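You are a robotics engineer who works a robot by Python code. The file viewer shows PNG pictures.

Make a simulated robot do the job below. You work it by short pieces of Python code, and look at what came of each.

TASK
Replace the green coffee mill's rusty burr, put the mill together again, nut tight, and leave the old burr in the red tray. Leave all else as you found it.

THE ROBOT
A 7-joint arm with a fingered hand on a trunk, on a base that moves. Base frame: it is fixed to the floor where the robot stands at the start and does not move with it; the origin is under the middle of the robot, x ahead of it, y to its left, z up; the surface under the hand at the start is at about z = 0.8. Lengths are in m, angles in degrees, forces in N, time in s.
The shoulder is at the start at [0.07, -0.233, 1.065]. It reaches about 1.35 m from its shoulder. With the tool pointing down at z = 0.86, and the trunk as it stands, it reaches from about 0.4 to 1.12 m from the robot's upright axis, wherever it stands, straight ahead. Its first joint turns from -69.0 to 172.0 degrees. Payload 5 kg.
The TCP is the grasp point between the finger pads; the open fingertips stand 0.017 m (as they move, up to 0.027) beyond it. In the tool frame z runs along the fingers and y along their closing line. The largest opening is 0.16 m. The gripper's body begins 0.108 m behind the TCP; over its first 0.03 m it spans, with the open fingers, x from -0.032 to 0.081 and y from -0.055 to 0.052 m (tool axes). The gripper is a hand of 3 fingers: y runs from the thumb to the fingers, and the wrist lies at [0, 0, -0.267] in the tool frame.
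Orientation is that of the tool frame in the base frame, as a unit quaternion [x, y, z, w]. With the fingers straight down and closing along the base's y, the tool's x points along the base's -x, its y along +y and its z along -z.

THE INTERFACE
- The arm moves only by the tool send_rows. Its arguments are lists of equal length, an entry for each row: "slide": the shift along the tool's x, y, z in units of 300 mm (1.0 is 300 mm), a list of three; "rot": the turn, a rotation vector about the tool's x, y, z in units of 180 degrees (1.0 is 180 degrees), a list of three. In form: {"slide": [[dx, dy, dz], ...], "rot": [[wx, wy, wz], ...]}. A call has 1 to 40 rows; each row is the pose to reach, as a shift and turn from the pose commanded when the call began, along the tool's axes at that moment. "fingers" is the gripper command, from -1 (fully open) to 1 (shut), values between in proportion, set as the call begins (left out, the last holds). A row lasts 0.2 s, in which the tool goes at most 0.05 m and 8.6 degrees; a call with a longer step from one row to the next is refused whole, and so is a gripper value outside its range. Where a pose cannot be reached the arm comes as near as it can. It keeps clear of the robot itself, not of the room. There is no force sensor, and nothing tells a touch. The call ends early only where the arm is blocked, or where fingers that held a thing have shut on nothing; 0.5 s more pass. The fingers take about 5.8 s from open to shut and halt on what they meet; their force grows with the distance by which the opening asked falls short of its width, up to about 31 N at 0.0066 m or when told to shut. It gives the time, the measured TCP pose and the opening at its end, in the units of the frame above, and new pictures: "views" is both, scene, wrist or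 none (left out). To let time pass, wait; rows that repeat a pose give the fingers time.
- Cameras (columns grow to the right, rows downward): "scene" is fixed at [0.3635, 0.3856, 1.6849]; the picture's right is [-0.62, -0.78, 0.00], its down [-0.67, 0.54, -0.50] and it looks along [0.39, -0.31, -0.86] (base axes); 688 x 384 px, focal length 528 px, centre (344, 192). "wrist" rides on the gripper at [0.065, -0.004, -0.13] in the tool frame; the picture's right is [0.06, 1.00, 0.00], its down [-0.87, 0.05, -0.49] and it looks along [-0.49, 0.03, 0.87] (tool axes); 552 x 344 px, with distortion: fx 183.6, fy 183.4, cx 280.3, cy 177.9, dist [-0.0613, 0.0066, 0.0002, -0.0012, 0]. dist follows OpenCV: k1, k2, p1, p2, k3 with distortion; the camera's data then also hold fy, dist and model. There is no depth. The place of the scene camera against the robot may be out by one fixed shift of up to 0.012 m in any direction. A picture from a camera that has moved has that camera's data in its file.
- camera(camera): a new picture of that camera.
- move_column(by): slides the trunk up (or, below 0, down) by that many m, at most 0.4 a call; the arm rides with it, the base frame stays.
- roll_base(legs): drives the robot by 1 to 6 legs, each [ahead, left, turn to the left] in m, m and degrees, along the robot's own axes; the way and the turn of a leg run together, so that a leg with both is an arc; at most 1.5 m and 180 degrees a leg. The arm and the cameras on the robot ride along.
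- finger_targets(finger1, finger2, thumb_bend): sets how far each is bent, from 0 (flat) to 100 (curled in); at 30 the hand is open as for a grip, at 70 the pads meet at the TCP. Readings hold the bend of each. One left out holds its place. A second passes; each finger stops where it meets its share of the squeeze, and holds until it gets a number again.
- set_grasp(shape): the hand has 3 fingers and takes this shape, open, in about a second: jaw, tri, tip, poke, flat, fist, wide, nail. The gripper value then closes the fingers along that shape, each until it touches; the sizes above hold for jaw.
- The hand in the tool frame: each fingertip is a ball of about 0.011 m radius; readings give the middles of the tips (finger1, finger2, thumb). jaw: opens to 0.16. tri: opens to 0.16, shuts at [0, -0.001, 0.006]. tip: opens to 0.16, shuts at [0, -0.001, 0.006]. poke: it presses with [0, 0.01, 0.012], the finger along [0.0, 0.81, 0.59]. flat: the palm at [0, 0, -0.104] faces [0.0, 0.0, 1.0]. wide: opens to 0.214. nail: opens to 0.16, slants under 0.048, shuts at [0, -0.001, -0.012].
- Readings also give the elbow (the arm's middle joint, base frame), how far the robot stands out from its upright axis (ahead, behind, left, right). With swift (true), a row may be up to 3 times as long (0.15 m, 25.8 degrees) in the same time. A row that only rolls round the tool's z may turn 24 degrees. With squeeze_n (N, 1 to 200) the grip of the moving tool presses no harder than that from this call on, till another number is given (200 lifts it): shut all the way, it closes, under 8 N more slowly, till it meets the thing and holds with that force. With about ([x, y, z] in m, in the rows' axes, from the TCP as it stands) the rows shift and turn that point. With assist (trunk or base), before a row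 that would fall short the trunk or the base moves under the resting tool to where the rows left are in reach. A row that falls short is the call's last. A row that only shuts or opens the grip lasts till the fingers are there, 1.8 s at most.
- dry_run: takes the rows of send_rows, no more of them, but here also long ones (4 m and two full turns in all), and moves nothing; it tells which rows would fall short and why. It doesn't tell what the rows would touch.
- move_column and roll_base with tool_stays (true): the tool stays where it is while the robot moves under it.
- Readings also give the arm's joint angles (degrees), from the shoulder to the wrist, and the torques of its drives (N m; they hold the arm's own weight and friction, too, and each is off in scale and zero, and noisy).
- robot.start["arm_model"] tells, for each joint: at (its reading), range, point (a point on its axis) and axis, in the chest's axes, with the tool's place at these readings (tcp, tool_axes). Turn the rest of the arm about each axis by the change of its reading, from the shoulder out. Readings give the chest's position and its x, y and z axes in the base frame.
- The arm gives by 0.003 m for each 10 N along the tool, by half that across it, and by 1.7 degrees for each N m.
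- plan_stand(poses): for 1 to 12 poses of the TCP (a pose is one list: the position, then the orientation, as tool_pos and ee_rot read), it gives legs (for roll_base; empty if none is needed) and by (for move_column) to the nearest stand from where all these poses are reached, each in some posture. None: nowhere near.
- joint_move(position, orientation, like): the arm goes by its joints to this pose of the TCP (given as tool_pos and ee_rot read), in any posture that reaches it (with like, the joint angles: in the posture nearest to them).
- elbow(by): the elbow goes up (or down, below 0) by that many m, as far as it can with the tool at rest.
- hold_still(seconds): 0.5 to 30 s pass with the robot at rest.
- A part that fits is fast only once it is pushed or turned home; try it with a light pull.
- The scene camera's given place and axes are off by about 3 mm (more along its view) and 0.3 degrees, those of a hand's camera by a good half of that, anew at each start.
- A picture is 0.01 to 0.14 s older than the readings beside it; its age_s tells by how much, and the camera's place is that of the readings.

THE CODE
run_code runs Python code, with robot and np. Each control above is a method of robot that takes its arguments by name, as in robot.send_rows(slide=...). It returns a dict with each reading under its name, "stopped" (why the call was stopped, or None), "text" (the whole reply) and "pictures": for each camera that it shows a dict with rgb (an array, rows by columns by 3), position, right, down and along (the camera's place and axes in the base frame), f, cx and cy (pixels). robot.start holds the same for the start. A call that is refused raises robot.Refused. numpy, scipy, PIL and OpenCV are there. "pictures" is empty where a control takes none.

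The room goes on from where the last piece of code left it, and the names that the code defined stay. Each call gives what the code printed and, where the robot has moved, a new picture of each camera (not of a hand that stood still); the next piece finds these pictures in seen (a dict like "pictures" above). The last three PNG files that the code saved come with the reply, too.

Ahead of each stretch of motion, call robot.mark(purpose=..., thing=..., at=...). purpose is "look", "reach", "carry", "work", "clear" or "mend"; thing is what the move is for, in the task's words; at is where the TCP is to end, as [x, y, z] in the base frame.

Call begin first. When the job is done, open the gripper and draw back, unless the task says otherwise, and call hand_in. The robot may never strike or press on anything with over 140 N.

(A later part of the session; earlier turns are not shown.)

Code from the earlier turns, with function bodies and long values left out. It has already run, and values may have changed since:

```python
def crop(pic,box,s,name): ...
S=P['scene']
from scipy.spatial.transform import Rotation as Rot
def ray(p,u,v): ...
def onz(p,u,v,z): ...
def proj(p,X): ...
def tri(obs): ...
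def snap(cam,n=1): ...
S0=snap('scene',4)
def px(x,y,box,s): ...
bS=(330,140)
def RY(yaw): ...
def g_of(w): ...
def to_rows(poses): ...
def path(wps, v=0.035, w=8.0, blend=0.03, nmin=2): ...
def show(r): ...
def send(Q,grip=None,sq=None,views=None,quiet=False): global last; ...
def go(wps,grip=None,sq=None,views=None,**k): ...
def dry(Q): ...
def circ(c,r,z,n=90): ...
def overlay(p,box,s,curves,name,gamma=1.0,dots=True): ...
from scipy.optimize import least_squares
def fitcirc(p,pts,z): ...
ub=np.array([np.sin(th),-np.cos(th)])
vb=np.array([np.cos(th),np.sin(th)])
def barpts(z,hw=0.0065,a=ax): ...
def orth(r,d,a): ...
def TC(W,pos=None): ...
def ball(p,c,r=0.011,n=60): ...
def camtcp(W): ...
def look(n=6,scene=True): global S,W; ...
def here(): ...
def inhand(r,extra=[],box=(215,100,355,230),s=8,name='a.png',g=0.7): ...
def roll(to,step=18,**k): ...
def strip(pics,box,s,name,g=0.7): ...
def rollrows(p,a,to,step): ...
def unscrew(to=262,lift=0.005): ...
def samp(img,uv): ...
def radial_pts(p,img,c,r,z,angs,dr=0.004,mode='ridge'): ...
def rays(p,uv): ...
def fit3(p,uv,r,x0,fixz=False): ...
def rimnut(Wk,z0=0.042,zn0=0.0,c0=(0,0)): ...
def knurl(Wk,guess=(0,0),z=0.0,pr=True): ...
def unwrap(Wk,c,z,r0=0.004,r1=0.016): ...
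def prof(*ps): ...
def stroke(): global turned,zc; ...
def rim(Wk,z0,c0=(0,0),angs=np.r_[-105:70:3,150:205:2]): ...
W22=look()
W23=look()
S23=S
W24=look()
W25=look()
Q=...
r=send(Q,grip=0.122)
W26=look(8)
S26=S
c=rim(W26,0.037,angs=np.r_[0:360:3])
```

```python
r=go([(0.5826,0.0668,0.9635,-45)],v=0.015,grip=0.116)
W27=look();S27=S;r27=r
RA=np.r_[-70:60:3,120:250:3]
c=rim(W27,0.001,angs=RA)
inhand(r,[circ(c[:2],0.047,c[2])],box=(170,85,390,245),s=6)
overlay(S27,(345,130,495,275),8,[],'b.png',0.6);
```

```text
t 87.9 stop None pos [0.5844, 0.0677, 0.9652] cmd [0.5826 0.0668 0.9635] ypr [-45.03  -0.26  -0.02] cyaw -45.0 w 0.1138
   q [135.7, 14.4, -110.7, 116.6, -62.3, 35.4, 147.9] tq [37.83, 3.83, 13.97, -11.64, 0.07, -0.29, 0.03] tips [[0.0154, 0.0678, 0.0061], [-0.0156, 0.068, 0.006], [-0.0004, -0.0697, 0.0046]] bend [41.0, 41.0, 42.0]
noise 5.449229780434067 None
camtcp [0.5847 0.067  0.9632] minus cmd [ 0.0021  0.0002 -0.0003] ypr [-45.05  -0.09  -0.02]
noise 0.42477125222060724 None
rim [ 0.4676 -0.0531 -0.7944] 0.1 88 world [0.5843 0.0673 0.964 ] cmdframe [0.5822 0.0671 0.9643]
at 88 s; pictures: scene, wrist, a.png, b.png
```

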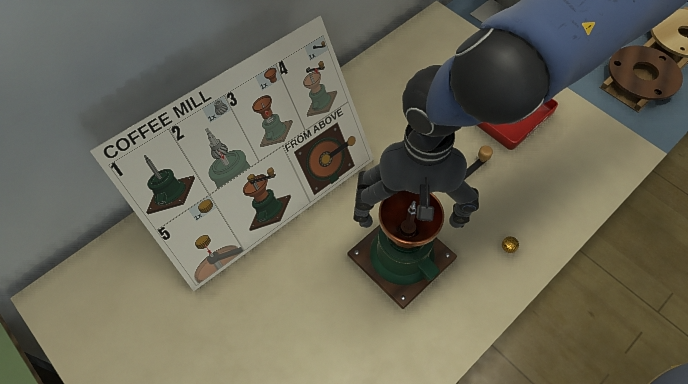

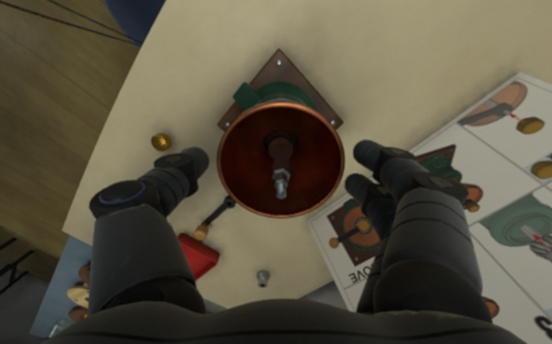

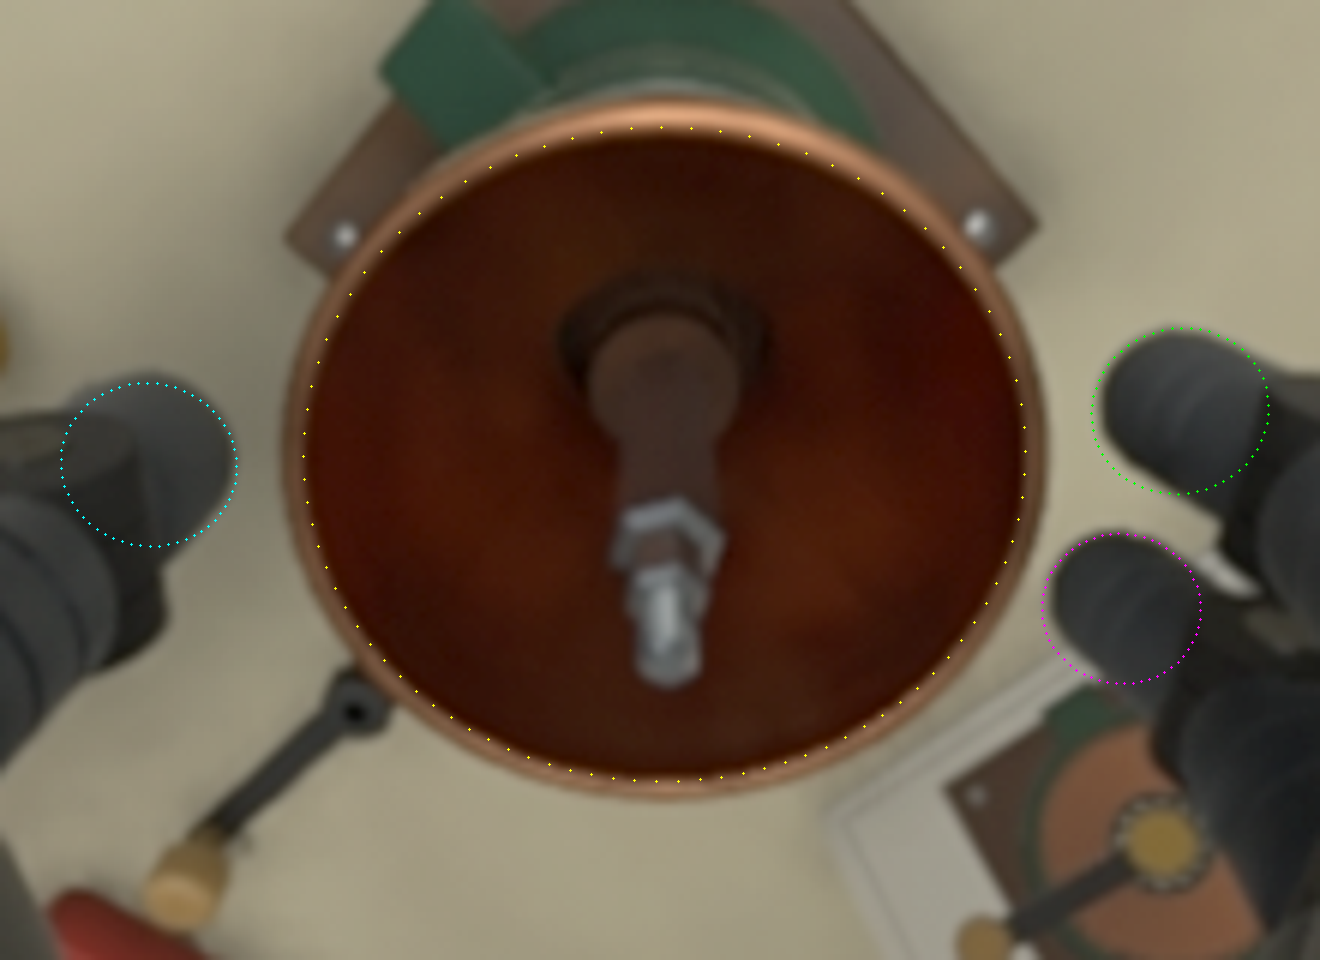

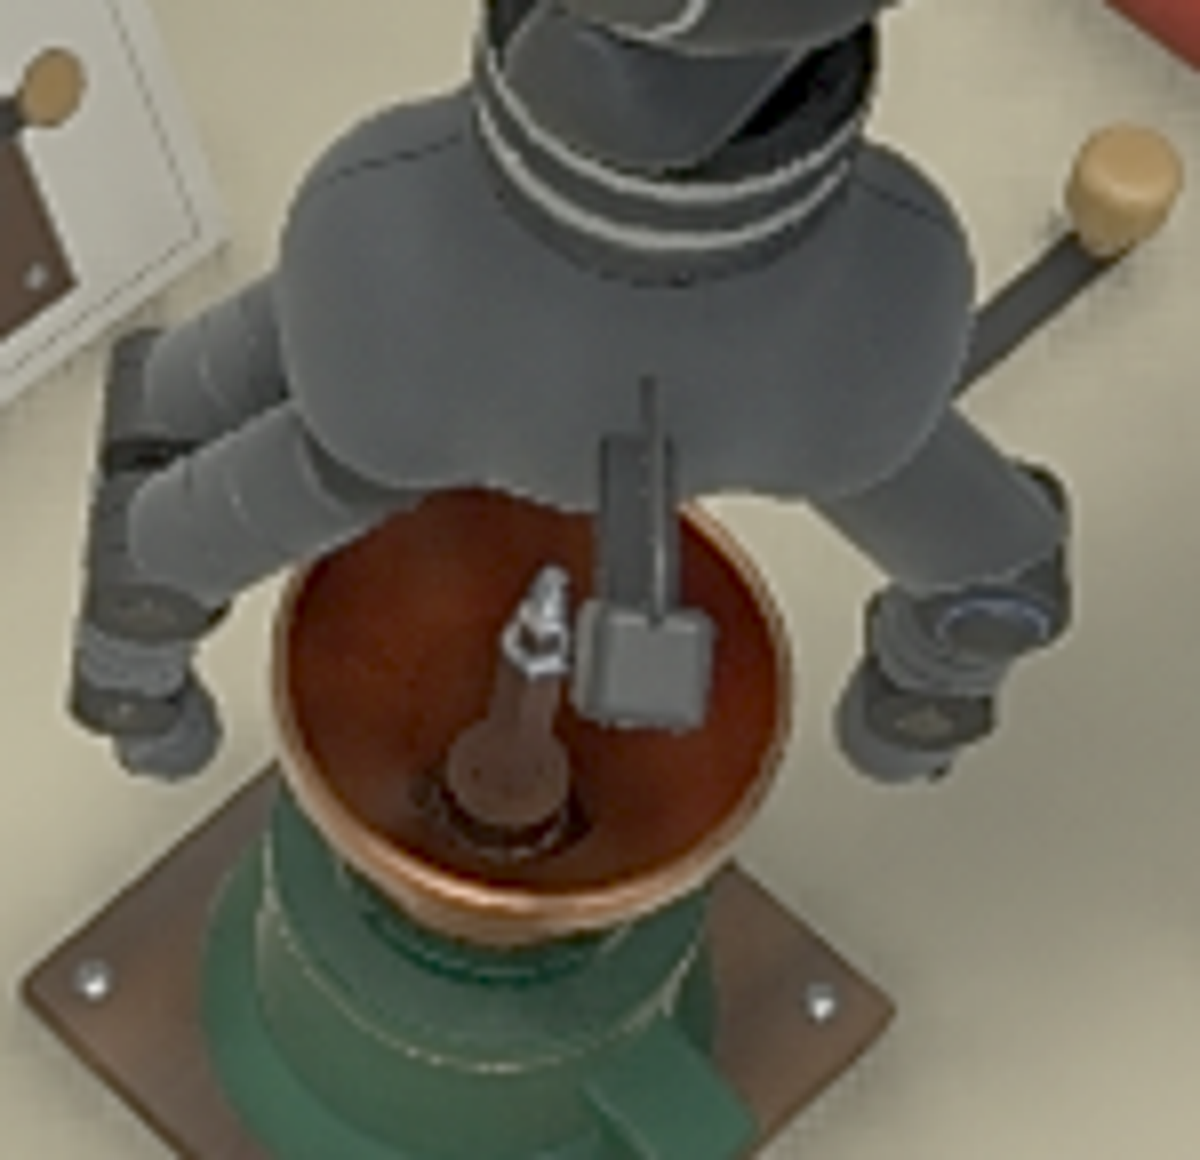

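```python
r=send([here()],grip=0,sq=15)
W28=look();S28=S;r28=r
c=rim(W28,-0.001,angs=RA)
robot.mark(purpose='carry',thing='hopper',at=[0.57,0.25,0.88])
if abs(c[2])<0.005 and np.hypot(*c[:2])<0.003 and r['grip_width']>0.08:
    r=go([(0.5826,0.0668,0.9735,-45)],v=0.005)
    W29=look();S29=S;r29=r
    c=rim(W29,0.0,angs=RA)
inhand(r,[circ(c[:2],0.047,c[2])],box=(170,85,390,245),s=6)
strip([S28,S],(350,150,485,275),6,'b.png',0.6);
```

```text
t 89.7 stop None pos [0.5847, 0.0676, 0.9651] cmd [0.5826 0.0668 0.9635] ypr [-45.03  -0.11   0.04] cyaw -45.0 w 0.09
   q [135.6, 14.4, -110.7, 116.5, -62.3, 35.4, 147.8] tq [38.19, 3.3, 13.63, -11.54, 0.17, -0.09, 0.08] tips [[0.0153, 0.0543, 0.0071], [-0.0155, 0.0536, 0.0065], [0.0003, -0.0593, 0.005]] bend [48.0, 48.0, 47.0]
noise 3.925457178850467 None
camtcp [0.585  0.0671 0.9631] minus cmd [ 0.0024  0.0003 -0.0004] ypr [-45.05  -0.08  -0.02]
noise 0.4236186813630491 None
rim [ 0.9578 -1.6836 -0.8335] 0.09 88 world [0.5831 0.0665 0.9639] cmdframe [0.5807 0.0663 0.9643]
t 90.8 stop None pos [0.5828, 0.0677, 0.9751] cmd [0.5826 0.0668 0.9735] ypr [-45.03  -0.11   0.04] cyaw -45.0 w 0.09
   q [136.3, 14.6, -110.2, 116.2, -62.9, 36.4, 147.5] tq [38.26, 3.78, 14.09, -12.82, 0.0, -0.15, -0.06] tips [[0.0153, 0.0543, 0.0071], [-0.0155, 0.0536, 0.0065], [0.0003, -0.0593, 0.005]] bend [48.0, 48.0, 47.0]
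noise 3.0741426982838536 None
camtcp [0.5831 0.067  0.9765] minus cmd [0.0005 0.0002 0.003 ] ypr [-45.    -0.12   0.12]
noise 0.42275819605943155 None
rim [ 0.9804 -1.7484 -0.6327] 0.09 88 world [0.5811 0.0664 0.9772] cmdframe [0.5807 0.0663 0.9741]
at 91 s; pictures: scene, wrist, a.png, b.png
```

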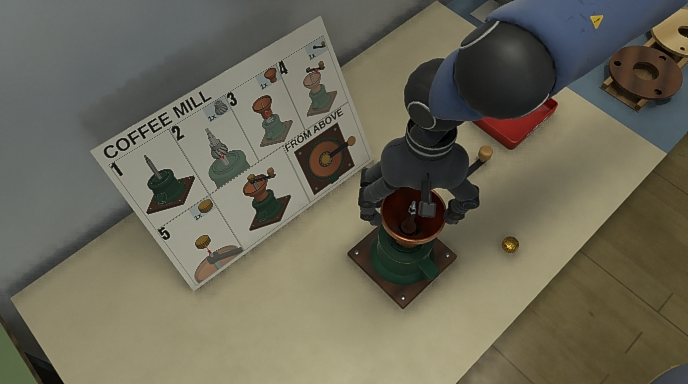

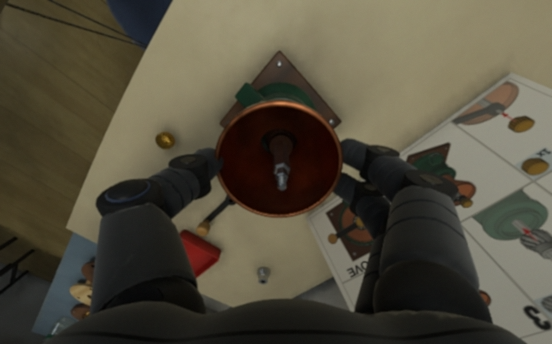

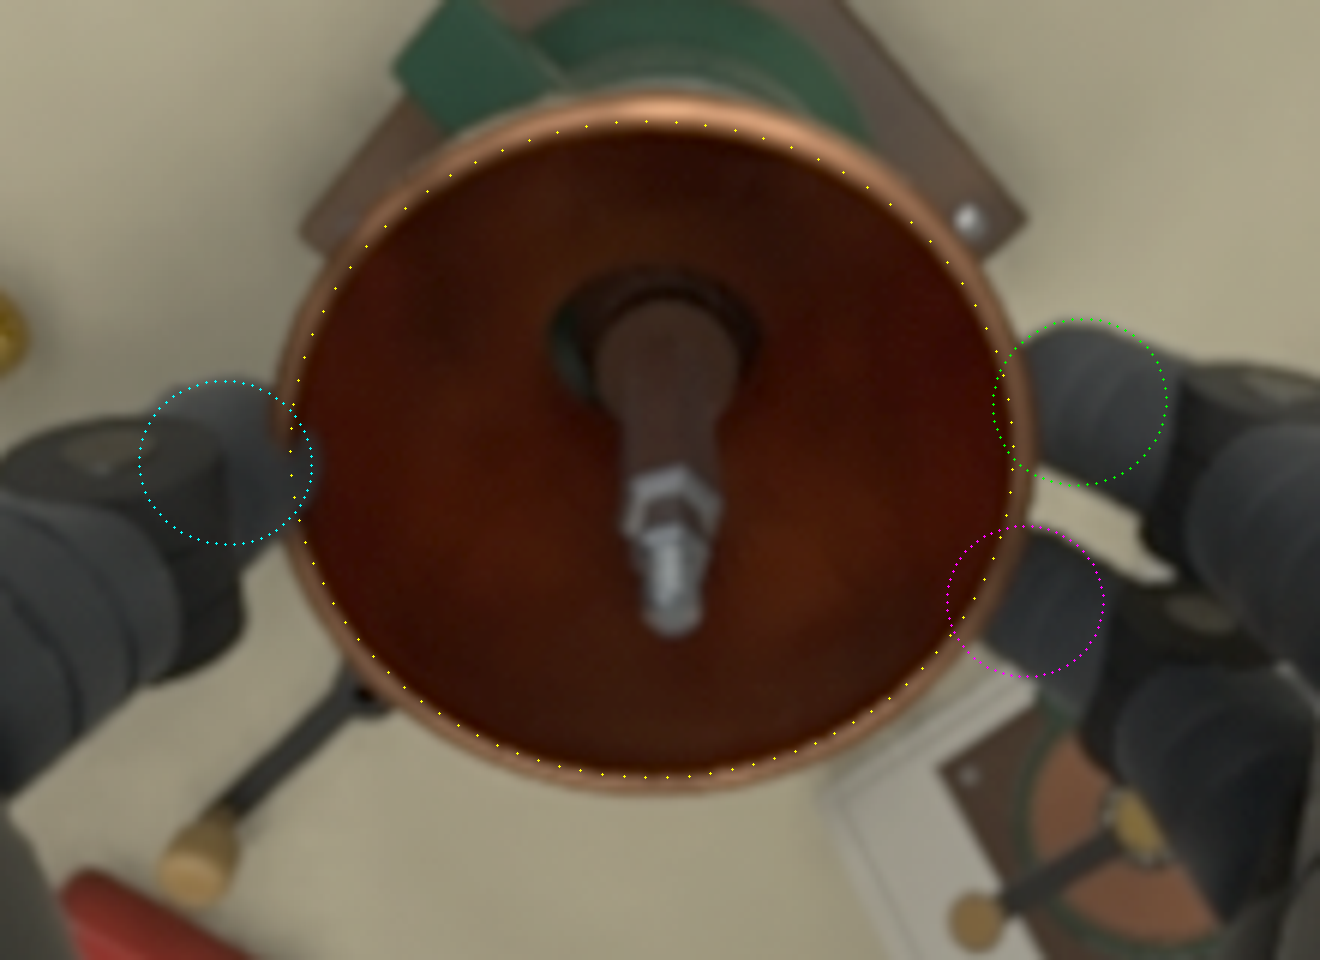

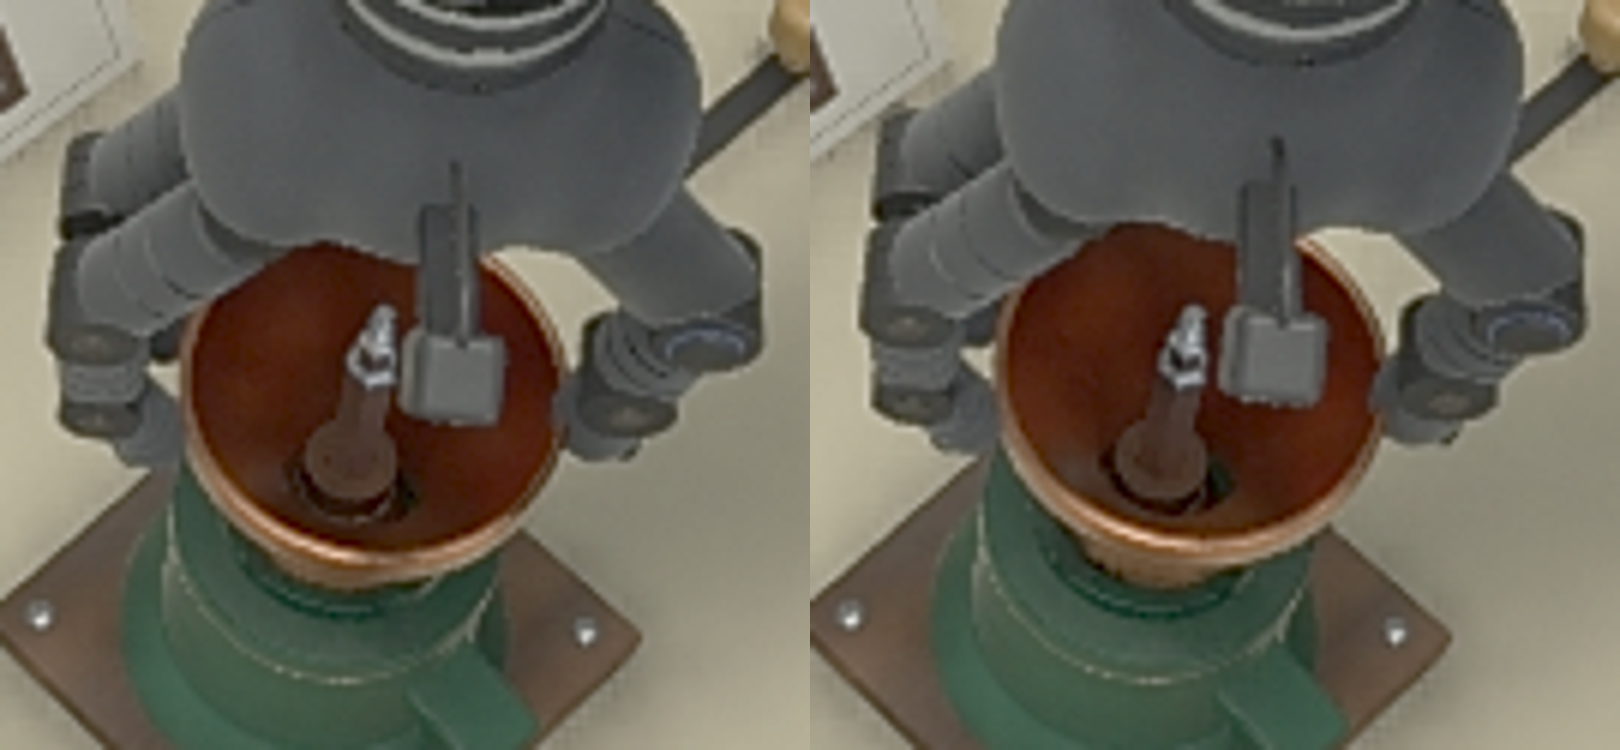

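```python
Q=path([(0.584,0.0668,1.125,-45),(0.57,0.25,1.11,-45),(0.57,0.25,0.915,-45)],v=0.026,blend=0.025)
print(len(Q));dry(Q)
r=send(Q)
W30=look();S30=S;r30=r
c=rim(W30,0.0,angs=RA)
overlay(S30,(360,180,460,300),10,[],'a.png',0.6);
overlay(S30,(250,200,390,350),8,[],'b.png',0.6);
```

```text
22
every row is in reach
fingertips at the last pose, as now bent (base frame): [[0.599, 0.301, 0.911], [0.62, 0.28, 0.911], [0.529, 0.21, 0.912]]
t 95.6 stop None pos [0.5728, 0.2511, 0.9171] cmd [0.57  0.25  0.915] ypr [-45.03  -0.11   0.04] cyaw -45.0 w 0.09
   q [130.2, -3.6, -107.3, 103.6, -60.6, 34.0, 155.1] tq [40.38, 14.63, 15.09, -11.01, 0.11, -0.25, -0.01] tips [[0.0153, 0.0543, 0.0071], [-0.0155, 0.0536, 0.0065], [0.0003, -0.0593, 0.005]] bend [48.0, 48.0, 47.0]
noise 3.5900991219425564 None
camtcp [0.5732 0.2506 0.9173] minus cmd [0.0032 0.0006 0.0023] ypr [-45.06  -0.13   0.04]
noise 0.4232874828407623 None
rim [ 1.1025 -1.7977 -0.843 ] 0.12 88 world [0.5712 0.2501 0.9182] cmdframe [0.5679 0.2495 0.9158]
at 96 s; pictures: scene, wrist, a.png, b.png
```

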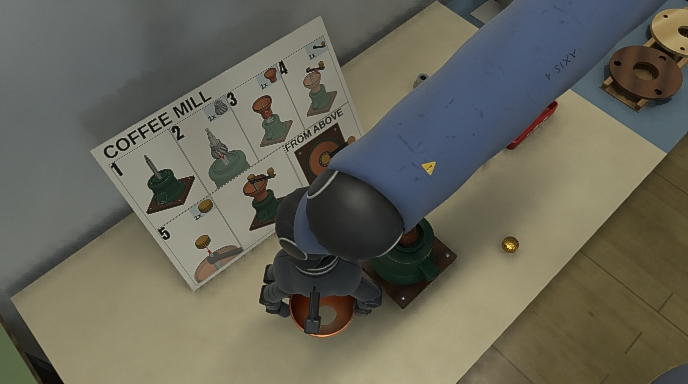

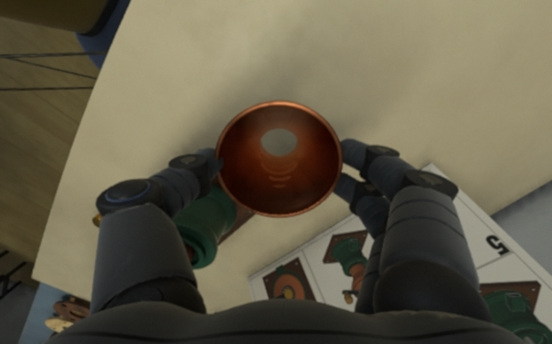

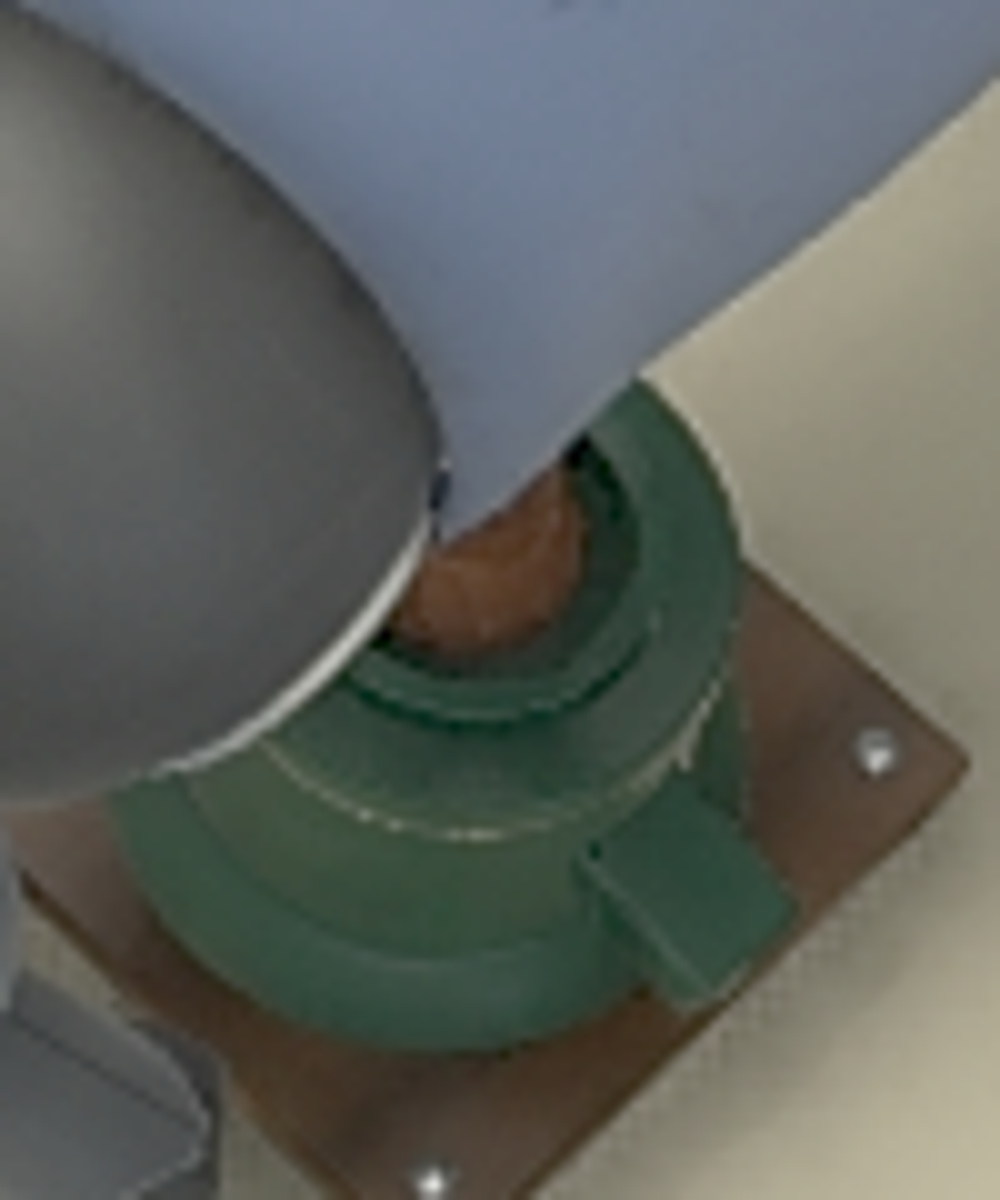

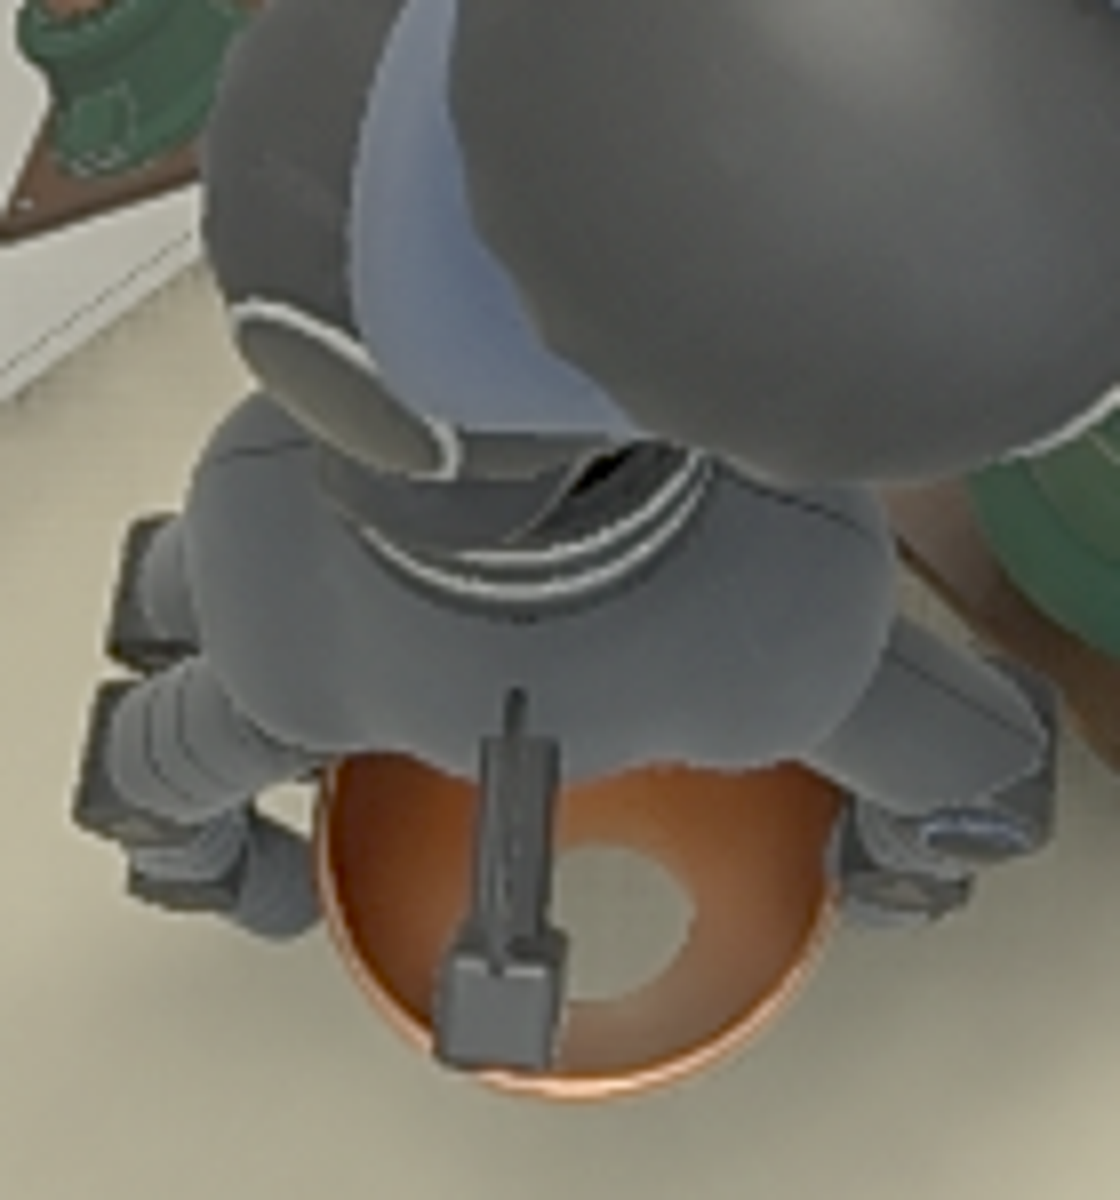

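```python
AX=np.array([0.5838,0.0666])
hs=0.057
scr=[np.r_[AX+a*hs*vb+b*hs*ub,0.8105] for a,b in [(1,-1),(-1,-1),(-1,1)]]
scuv=np.array([px(*q,bS,6) for q in [(162,679),(439,949),(706,694)]])
def SC(p,x=None):
    x=scx if x is None else x
    q=dict(p);Rr=Rot.from_rotvec(x[3:]);q['position']=S0['position']+x[:3]
    for k in('right','down','along'): q[k]=Rr.apply(S0[k])
    return q
scx=np.array([-0.0135,0,0,0,0,0.])
uvr=radial_pts(SC(S23),S23['rgb'][...,0].astype(float),AX,0.047,0.964,np.arange(0,360,6),0.004,'rise')
def f(x):
    p=SC(S0,x);X=np.array([onz(p,*q,0.964) for q in uvr])
    return np.r_[(proj(p,np.array(scr))-scuv).ravel()/0.5,(np.hypot(*(X[:,:2]-AX).T)-0.047)/0.001,x[:3]/0.008,x[3:]/0.005]
s=least_squares(f,scx);scx=s.x;print(scx,s.fun[:6],s.fun[6:-6].mean(),s.fun[6:-6].std())
overlay(SC(S30),(375,205,445,275),14,[circ(AX,0.018,0.89),circ(AX,0.027,0.895),circ(AX,0.046,0.885)],'a.png',0.6);
t=TC(W30);overlay(t,(245,110,315,180),14,[circ(c[:2],0.017,0.045),circ(c[:2],0.022,0.075)],'b.png',0.6);
for z in (0.88,0.885,0.89,0.895,0.9):
    print(z,'burr',fitcirc(SC(S30),[px(x,y,(360,180),10) for x,y in [(392,630),(430,655),(480,660),(535,640),(575,595),(585,540)]],z),'ring',fitcirc(SC(S30),[px(x,y,(360,180),10) for x,y in [(372,645),(420,672),(480,680),(560,660),(620,605),(640,540),(625,470),(590,435)]],z))
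```

```text
[-0.0085 -0.0048 -0.0077  0.0026  0.0014 -0.0023] [-0.4223 -0.298  -0.02   -0.084  -0.1613  0.12  ] 0.029031269748910092 0.22383458955077182
0.88 burr (array([0.5871, 0.0627, 0.02  ]), np.float64(0.00046455556892920427)) ring (array([0.5893, 0.0591, 0.0279]), np.float64(0.0006758216335841193))
0.885 burr (array([0.5856, 0.0647, 0.0199]), np.float64(0.0004616419149793584)) ring (array([0.5878, 0.0611, 0.0277]), np.float64(0.0006715829366952808))
0.89 burr (array([0.5842, 0.0667, 0.0198]), np.float64(0.00045872826103260725)) ring (array([0.5864, 0.0631, 0.0275]), np.float64(0.0006673442397876414))
0.895 burr (array([0.5827, 0.0687, 0.0197]), np.float64(0.00045581460709138294)) ring (array([0.5849, 0.0651, 0.0274]), np.float64(0.0006631055428725705))
0.9 burr (array([0.5813, 0.0706, 0.0195]), np.float64(0.0004529009531789724)) ring (array([0.5834, 0.0672, 0.0272]), np.float64(0.0006588668459876976))
at 96 s; pictures: a.png, b.png
```

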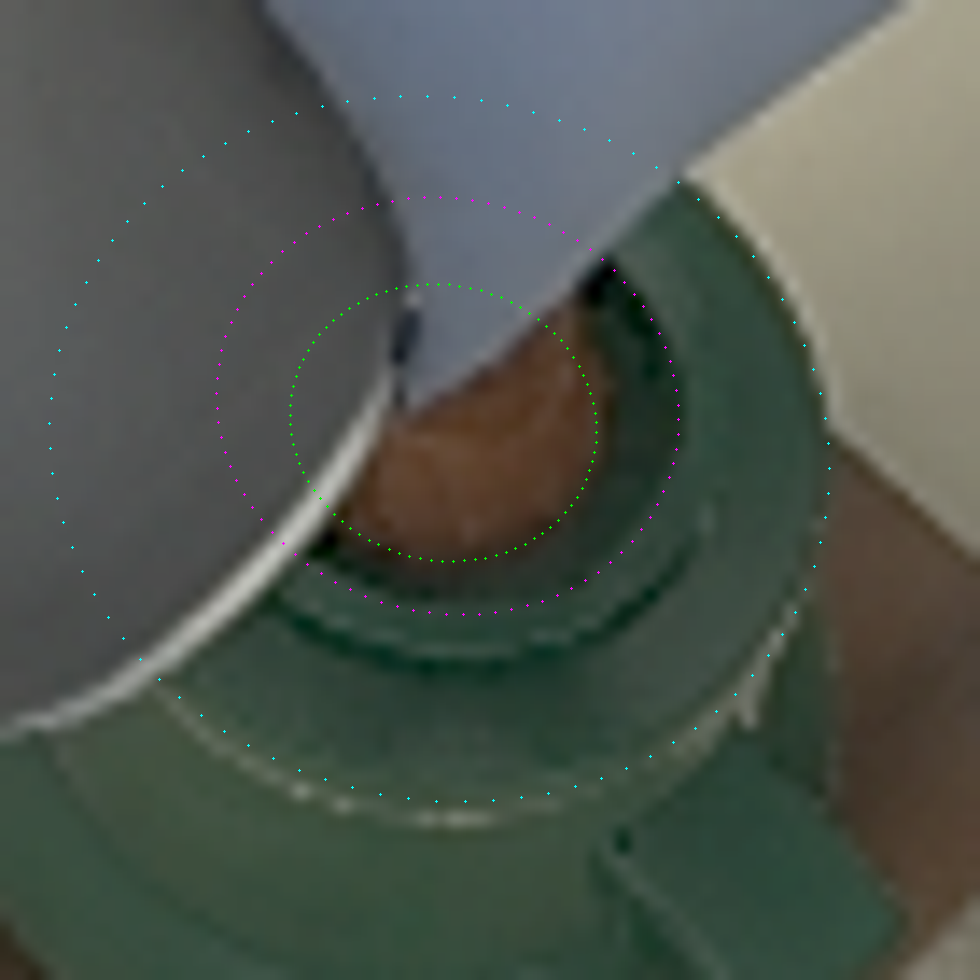

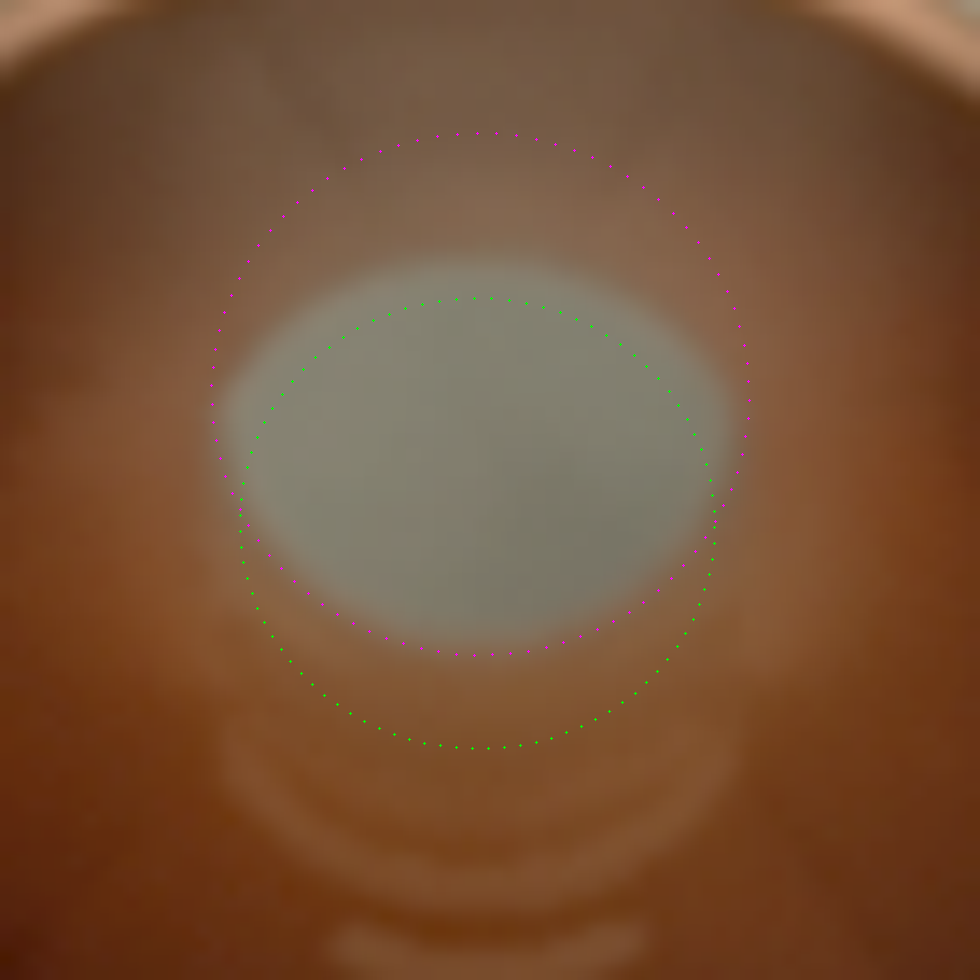

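```python
r=send([[0.57,0.25,z,-45] for z in (0.908,0.895,0.884,0.877,0.873,0.8705)])
W31=look();S31=S;r31=r
c=rim(W31,0.0,angs=RA)
strip([W30,W31],(205,90,355,230),5.5,'a.png')
```

```text
t 97.2 stop None pos [0.5714, 0.252, 0.8732] cmd [0.57   0.25   0.8705] ypr [-45.03  -0.26  -0.02] cyaw -45 w 0.0895
   q [127.5, -4.4, -108.8, 104.8, -59.1, 30.4, 156.4] tq [39.17, 12.25, 13.35, -10.61, -0.06, -0.54, 0.0] tips [[0.0153, 0.0543, 0.0071], [-0.0155, 0.0536, 0.0065], [0.0003, -0.0593, 0.005]] bend [48.0, 48.0, 47.0]
noise 2.9878585095275785 None
camtcp [0.5706 0.2508 0.8739] minus cmd [0.0006 0.0008 0.0034] ypr [-45.04  -0.14   0.15]
noise 0.42328811369509045 None
rim [ 1.0915 -1.8809 -1.2712] 0.12 88 world [0.5685 0.2503 0.8751] cmdframe [0.5679 0.2494 0.8718]
at 97 s; pictures: scene, wrist, a.png
```

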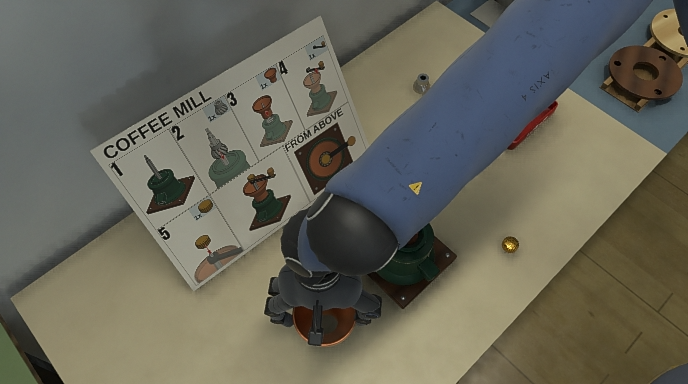

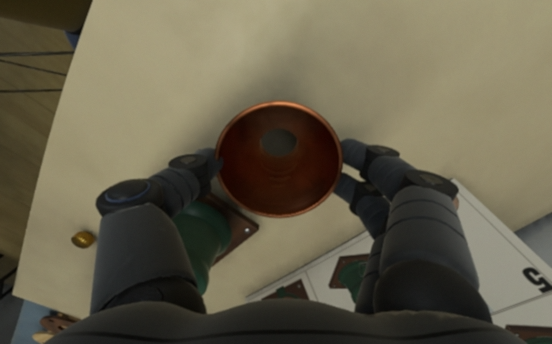

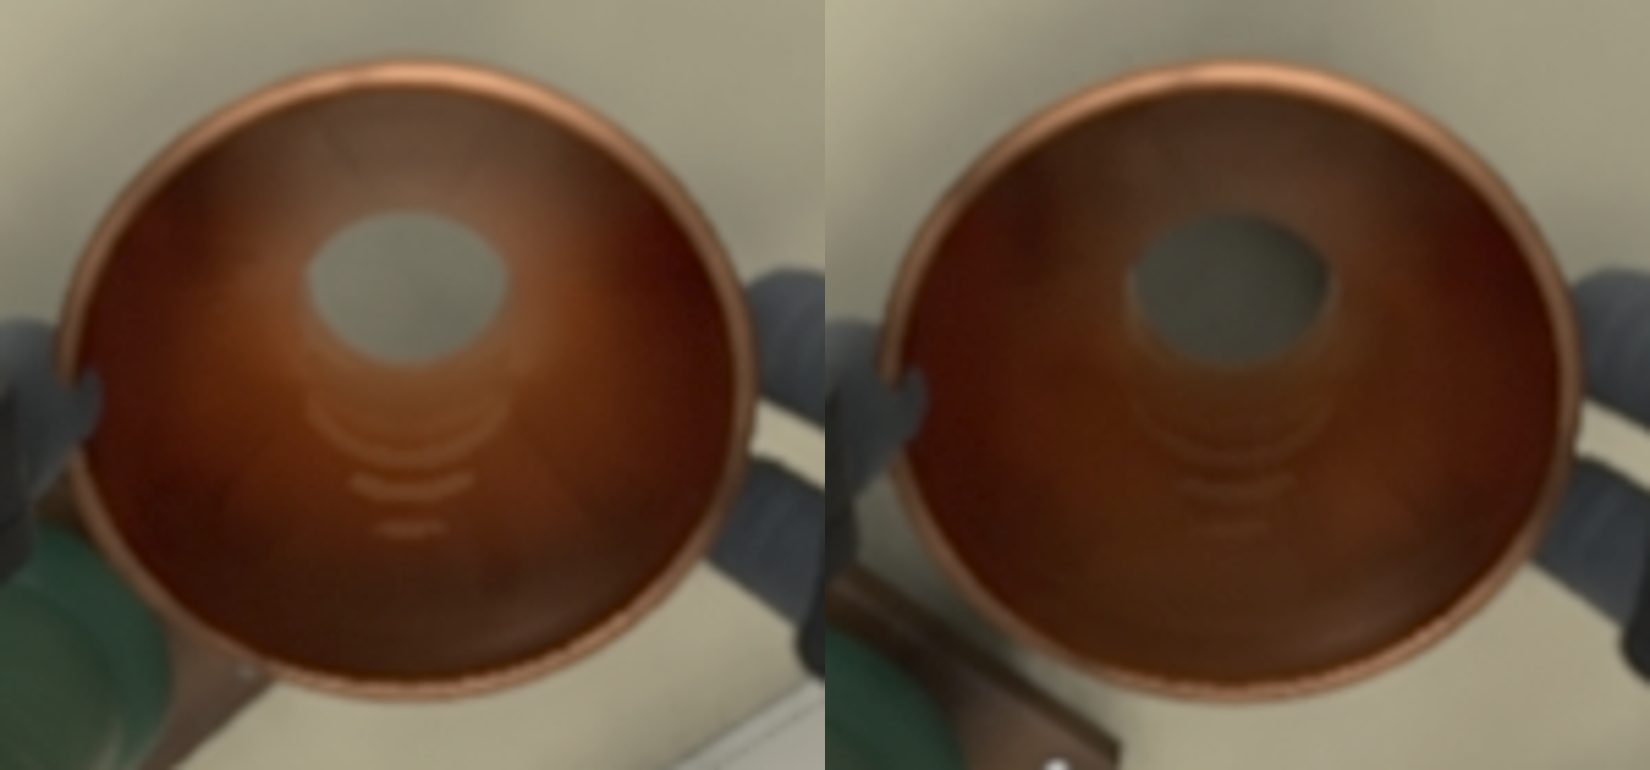

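```python
robot.mark(purpose='clear',thing='hopper',at=[0.57,0.25,0.8705])
r=send([here()],grip=0.116)
W32=look();S32=S;r32=r
c=rim(W32,0.0,angs=RA)
strip([W31,W32],(195,90,365,230),5,'a.png')
# old burr collar from earlier pictures, new burr from the scene
for z in (0.92,0.925,0.93):
    print(z,fitcirc(SC(S23),[px(x,y,(375,175),13) for x,y in [(335,665),(360,725),(437,755),(515,725),(540,670),(520,612),(370,597)]],z),fitcirc(W26,[px(x,y,(255,120),16) for x,y in [(243,270),(300,150),(425,102),(550,150),(602,275),(565,375),(285,375)]],z))
for z in (0.83,0.835,0.84): print(z,fitcirc(SC(S0),[px(x,y,(405,65),24) for x,y in [(295,305),(430,198),(578,305),(440,410),(335,230),(535,235),(535,385),(335,380)]],z))
print(fitcirc(SC(S0),[px(x,y,(405,65),24) for x,y in [(192,530),(250,650),(400,700),(550,655),(605,550)]],0.8))
```

```text
t 98.8 stop None pos [0.5712, 0.2537, 0.8737] cmd [0.57   0.25   0.8705] ypr [-45.03  -0.26  -0.02] cyaw -45 w 0.1152
   q [127.3, -4.4, -108.9, 104.8, -59.1, 30.2, 156.5] tq [41.33, 13.2, 14.61, -10.72, 0.09, -0.17, 0.0] tips [[0.015, 0.0679, 0.0064], [-0.0147, 0.0684, 0.0065], [0.0, -0.0698, 0.0052]] bend [41.0, 41.0, 41.0]
noise 5.041186730455633 None
camtcp [0.5715 0.2507 0.8718] minus cmd [0.0015 0.0007 0.0013] ypr [-45.05  -0.08  -0.03]
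noise 0.4234893562257752 None
rim [ 1.1637 -2.0537 -3.3166] 0.13 88 world [0.5693 0.2501 0.8751] cmdframe [0.5677 0.2494 0.8738]
0.92 (array([0.5848, 0.0655, 0.0125]), np.float64(0.00041776370553266336)) (array([0.5854, 0.0645, 0.013 ]), np.float64(0.0002824671742545203))
0.925 (array([0.5832, 0.0675, 0.0124]), np.float64(0.0004150051121520372)) (array([0.5843, 0.0655, 0.0126]), np.float64(0.0002757449664232015))
0.93 (array([0.5817, 0.0696, 0.0124]), np.float64(0.0004122465187591795)) (array([0.5831, 0.0665, 0.0123]), np.float64(0.00026902275858816695))
0.83 (array([ 0.853 , -0.2329,  0.0125]), np.float64(0.0004473381734122744))
0.835 (array([ 0.8501, -0.2293,  0.0124]), np.float64(0.00044469808991839943))
0.84 (array([ 0.8471, -0.2257,  0.0123]), np.float64(0.00044205800641706344))
(array([ 0.8521, -0.2325,  0.0187]), np.float64(0.0003121287615476809))
at 99 s; pictures: scene, wrist, a.png
```

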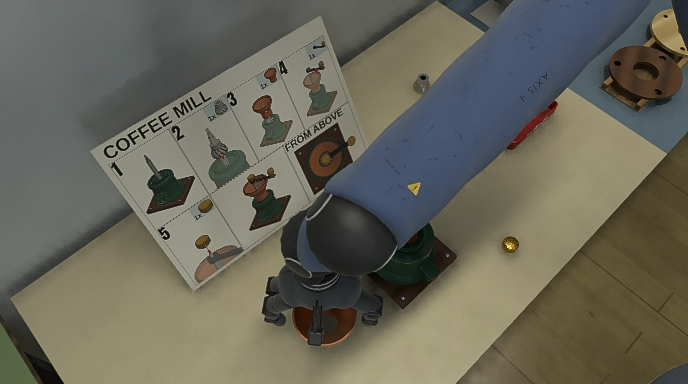

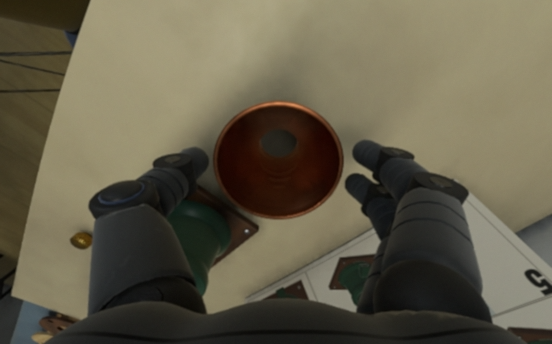

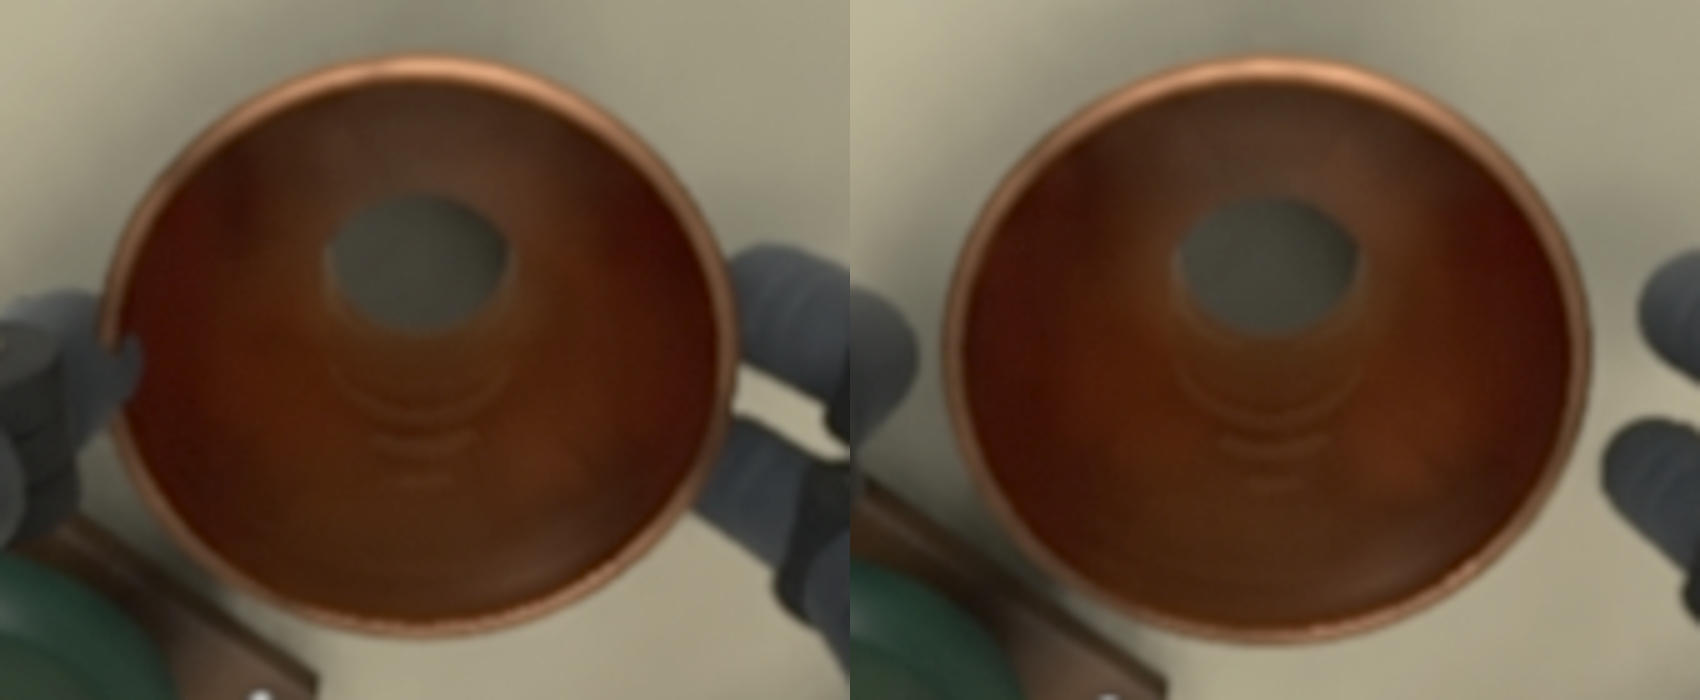

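```python
robot.mark(purpose='reach',thing='rusty burr',at=[0.583,0.066,0.922])
Q=path([(0.57,0.25,0.92,-45),(0.572,0.24,1.06,30),(0.583,0.066,1.065,115),(0.583,0.066,1.035,124)],v=0.028,w=8.4,blend=0.025)
print(len(Q));dry(Q)
r=send(Q)
W33=look(8);S33=S;r33=r
overlay(W33,(225,65,335,185),9,[circ(AX,0.027,0.898),circ(AX,0.0125,0.922),circ(AX,0.003,1.001)],'a.png',0.7);
overlay(SC(S33),(365,170,465,290),9,[circ(AX,0.027,0.898),circ(AX,0.0125,0.922),circ(AX,0.003,1.001)],'b.png',0.7);
```

```text
24
every row is in reach
fingertips at the last pose, as now bent (base frame): [[0.536, 0.017, 1.031], [0.519, 0.042, 1.03], [0.642, 0.107, 1.032]]
t 104.2 stop None pos [0.5828, 0.0664, 1.0354] cmd [0.583 0.066 1.035] ypr [124.15   0.25  -0.26] cyaw 124.0 w 0.1152
   q [149.0, 11.8, -120.2, 114.4, -50.5, 45.7, -20.7] tq [32.16, 5.09, 9.99, -14.16, 0.04, -0.35, 0.06] tips [[0.015, 0.0679, 0.0064], [-0.0147, 0.0684, 0.0065], [0.0, -0.0698, 0.0052]] bend [41.0, 41.0, 41.0]
noise 2.454724465450849 None
camtcp [0.5832 0.0645 1.0361] minus cmd [ 0.0002 -0.0015  0.0011] ypr [124.07   0.17  -0.14]
noise 0.4230938105620155 None
at 104 s; pictures: scene, wrist, a.png, b.png
```

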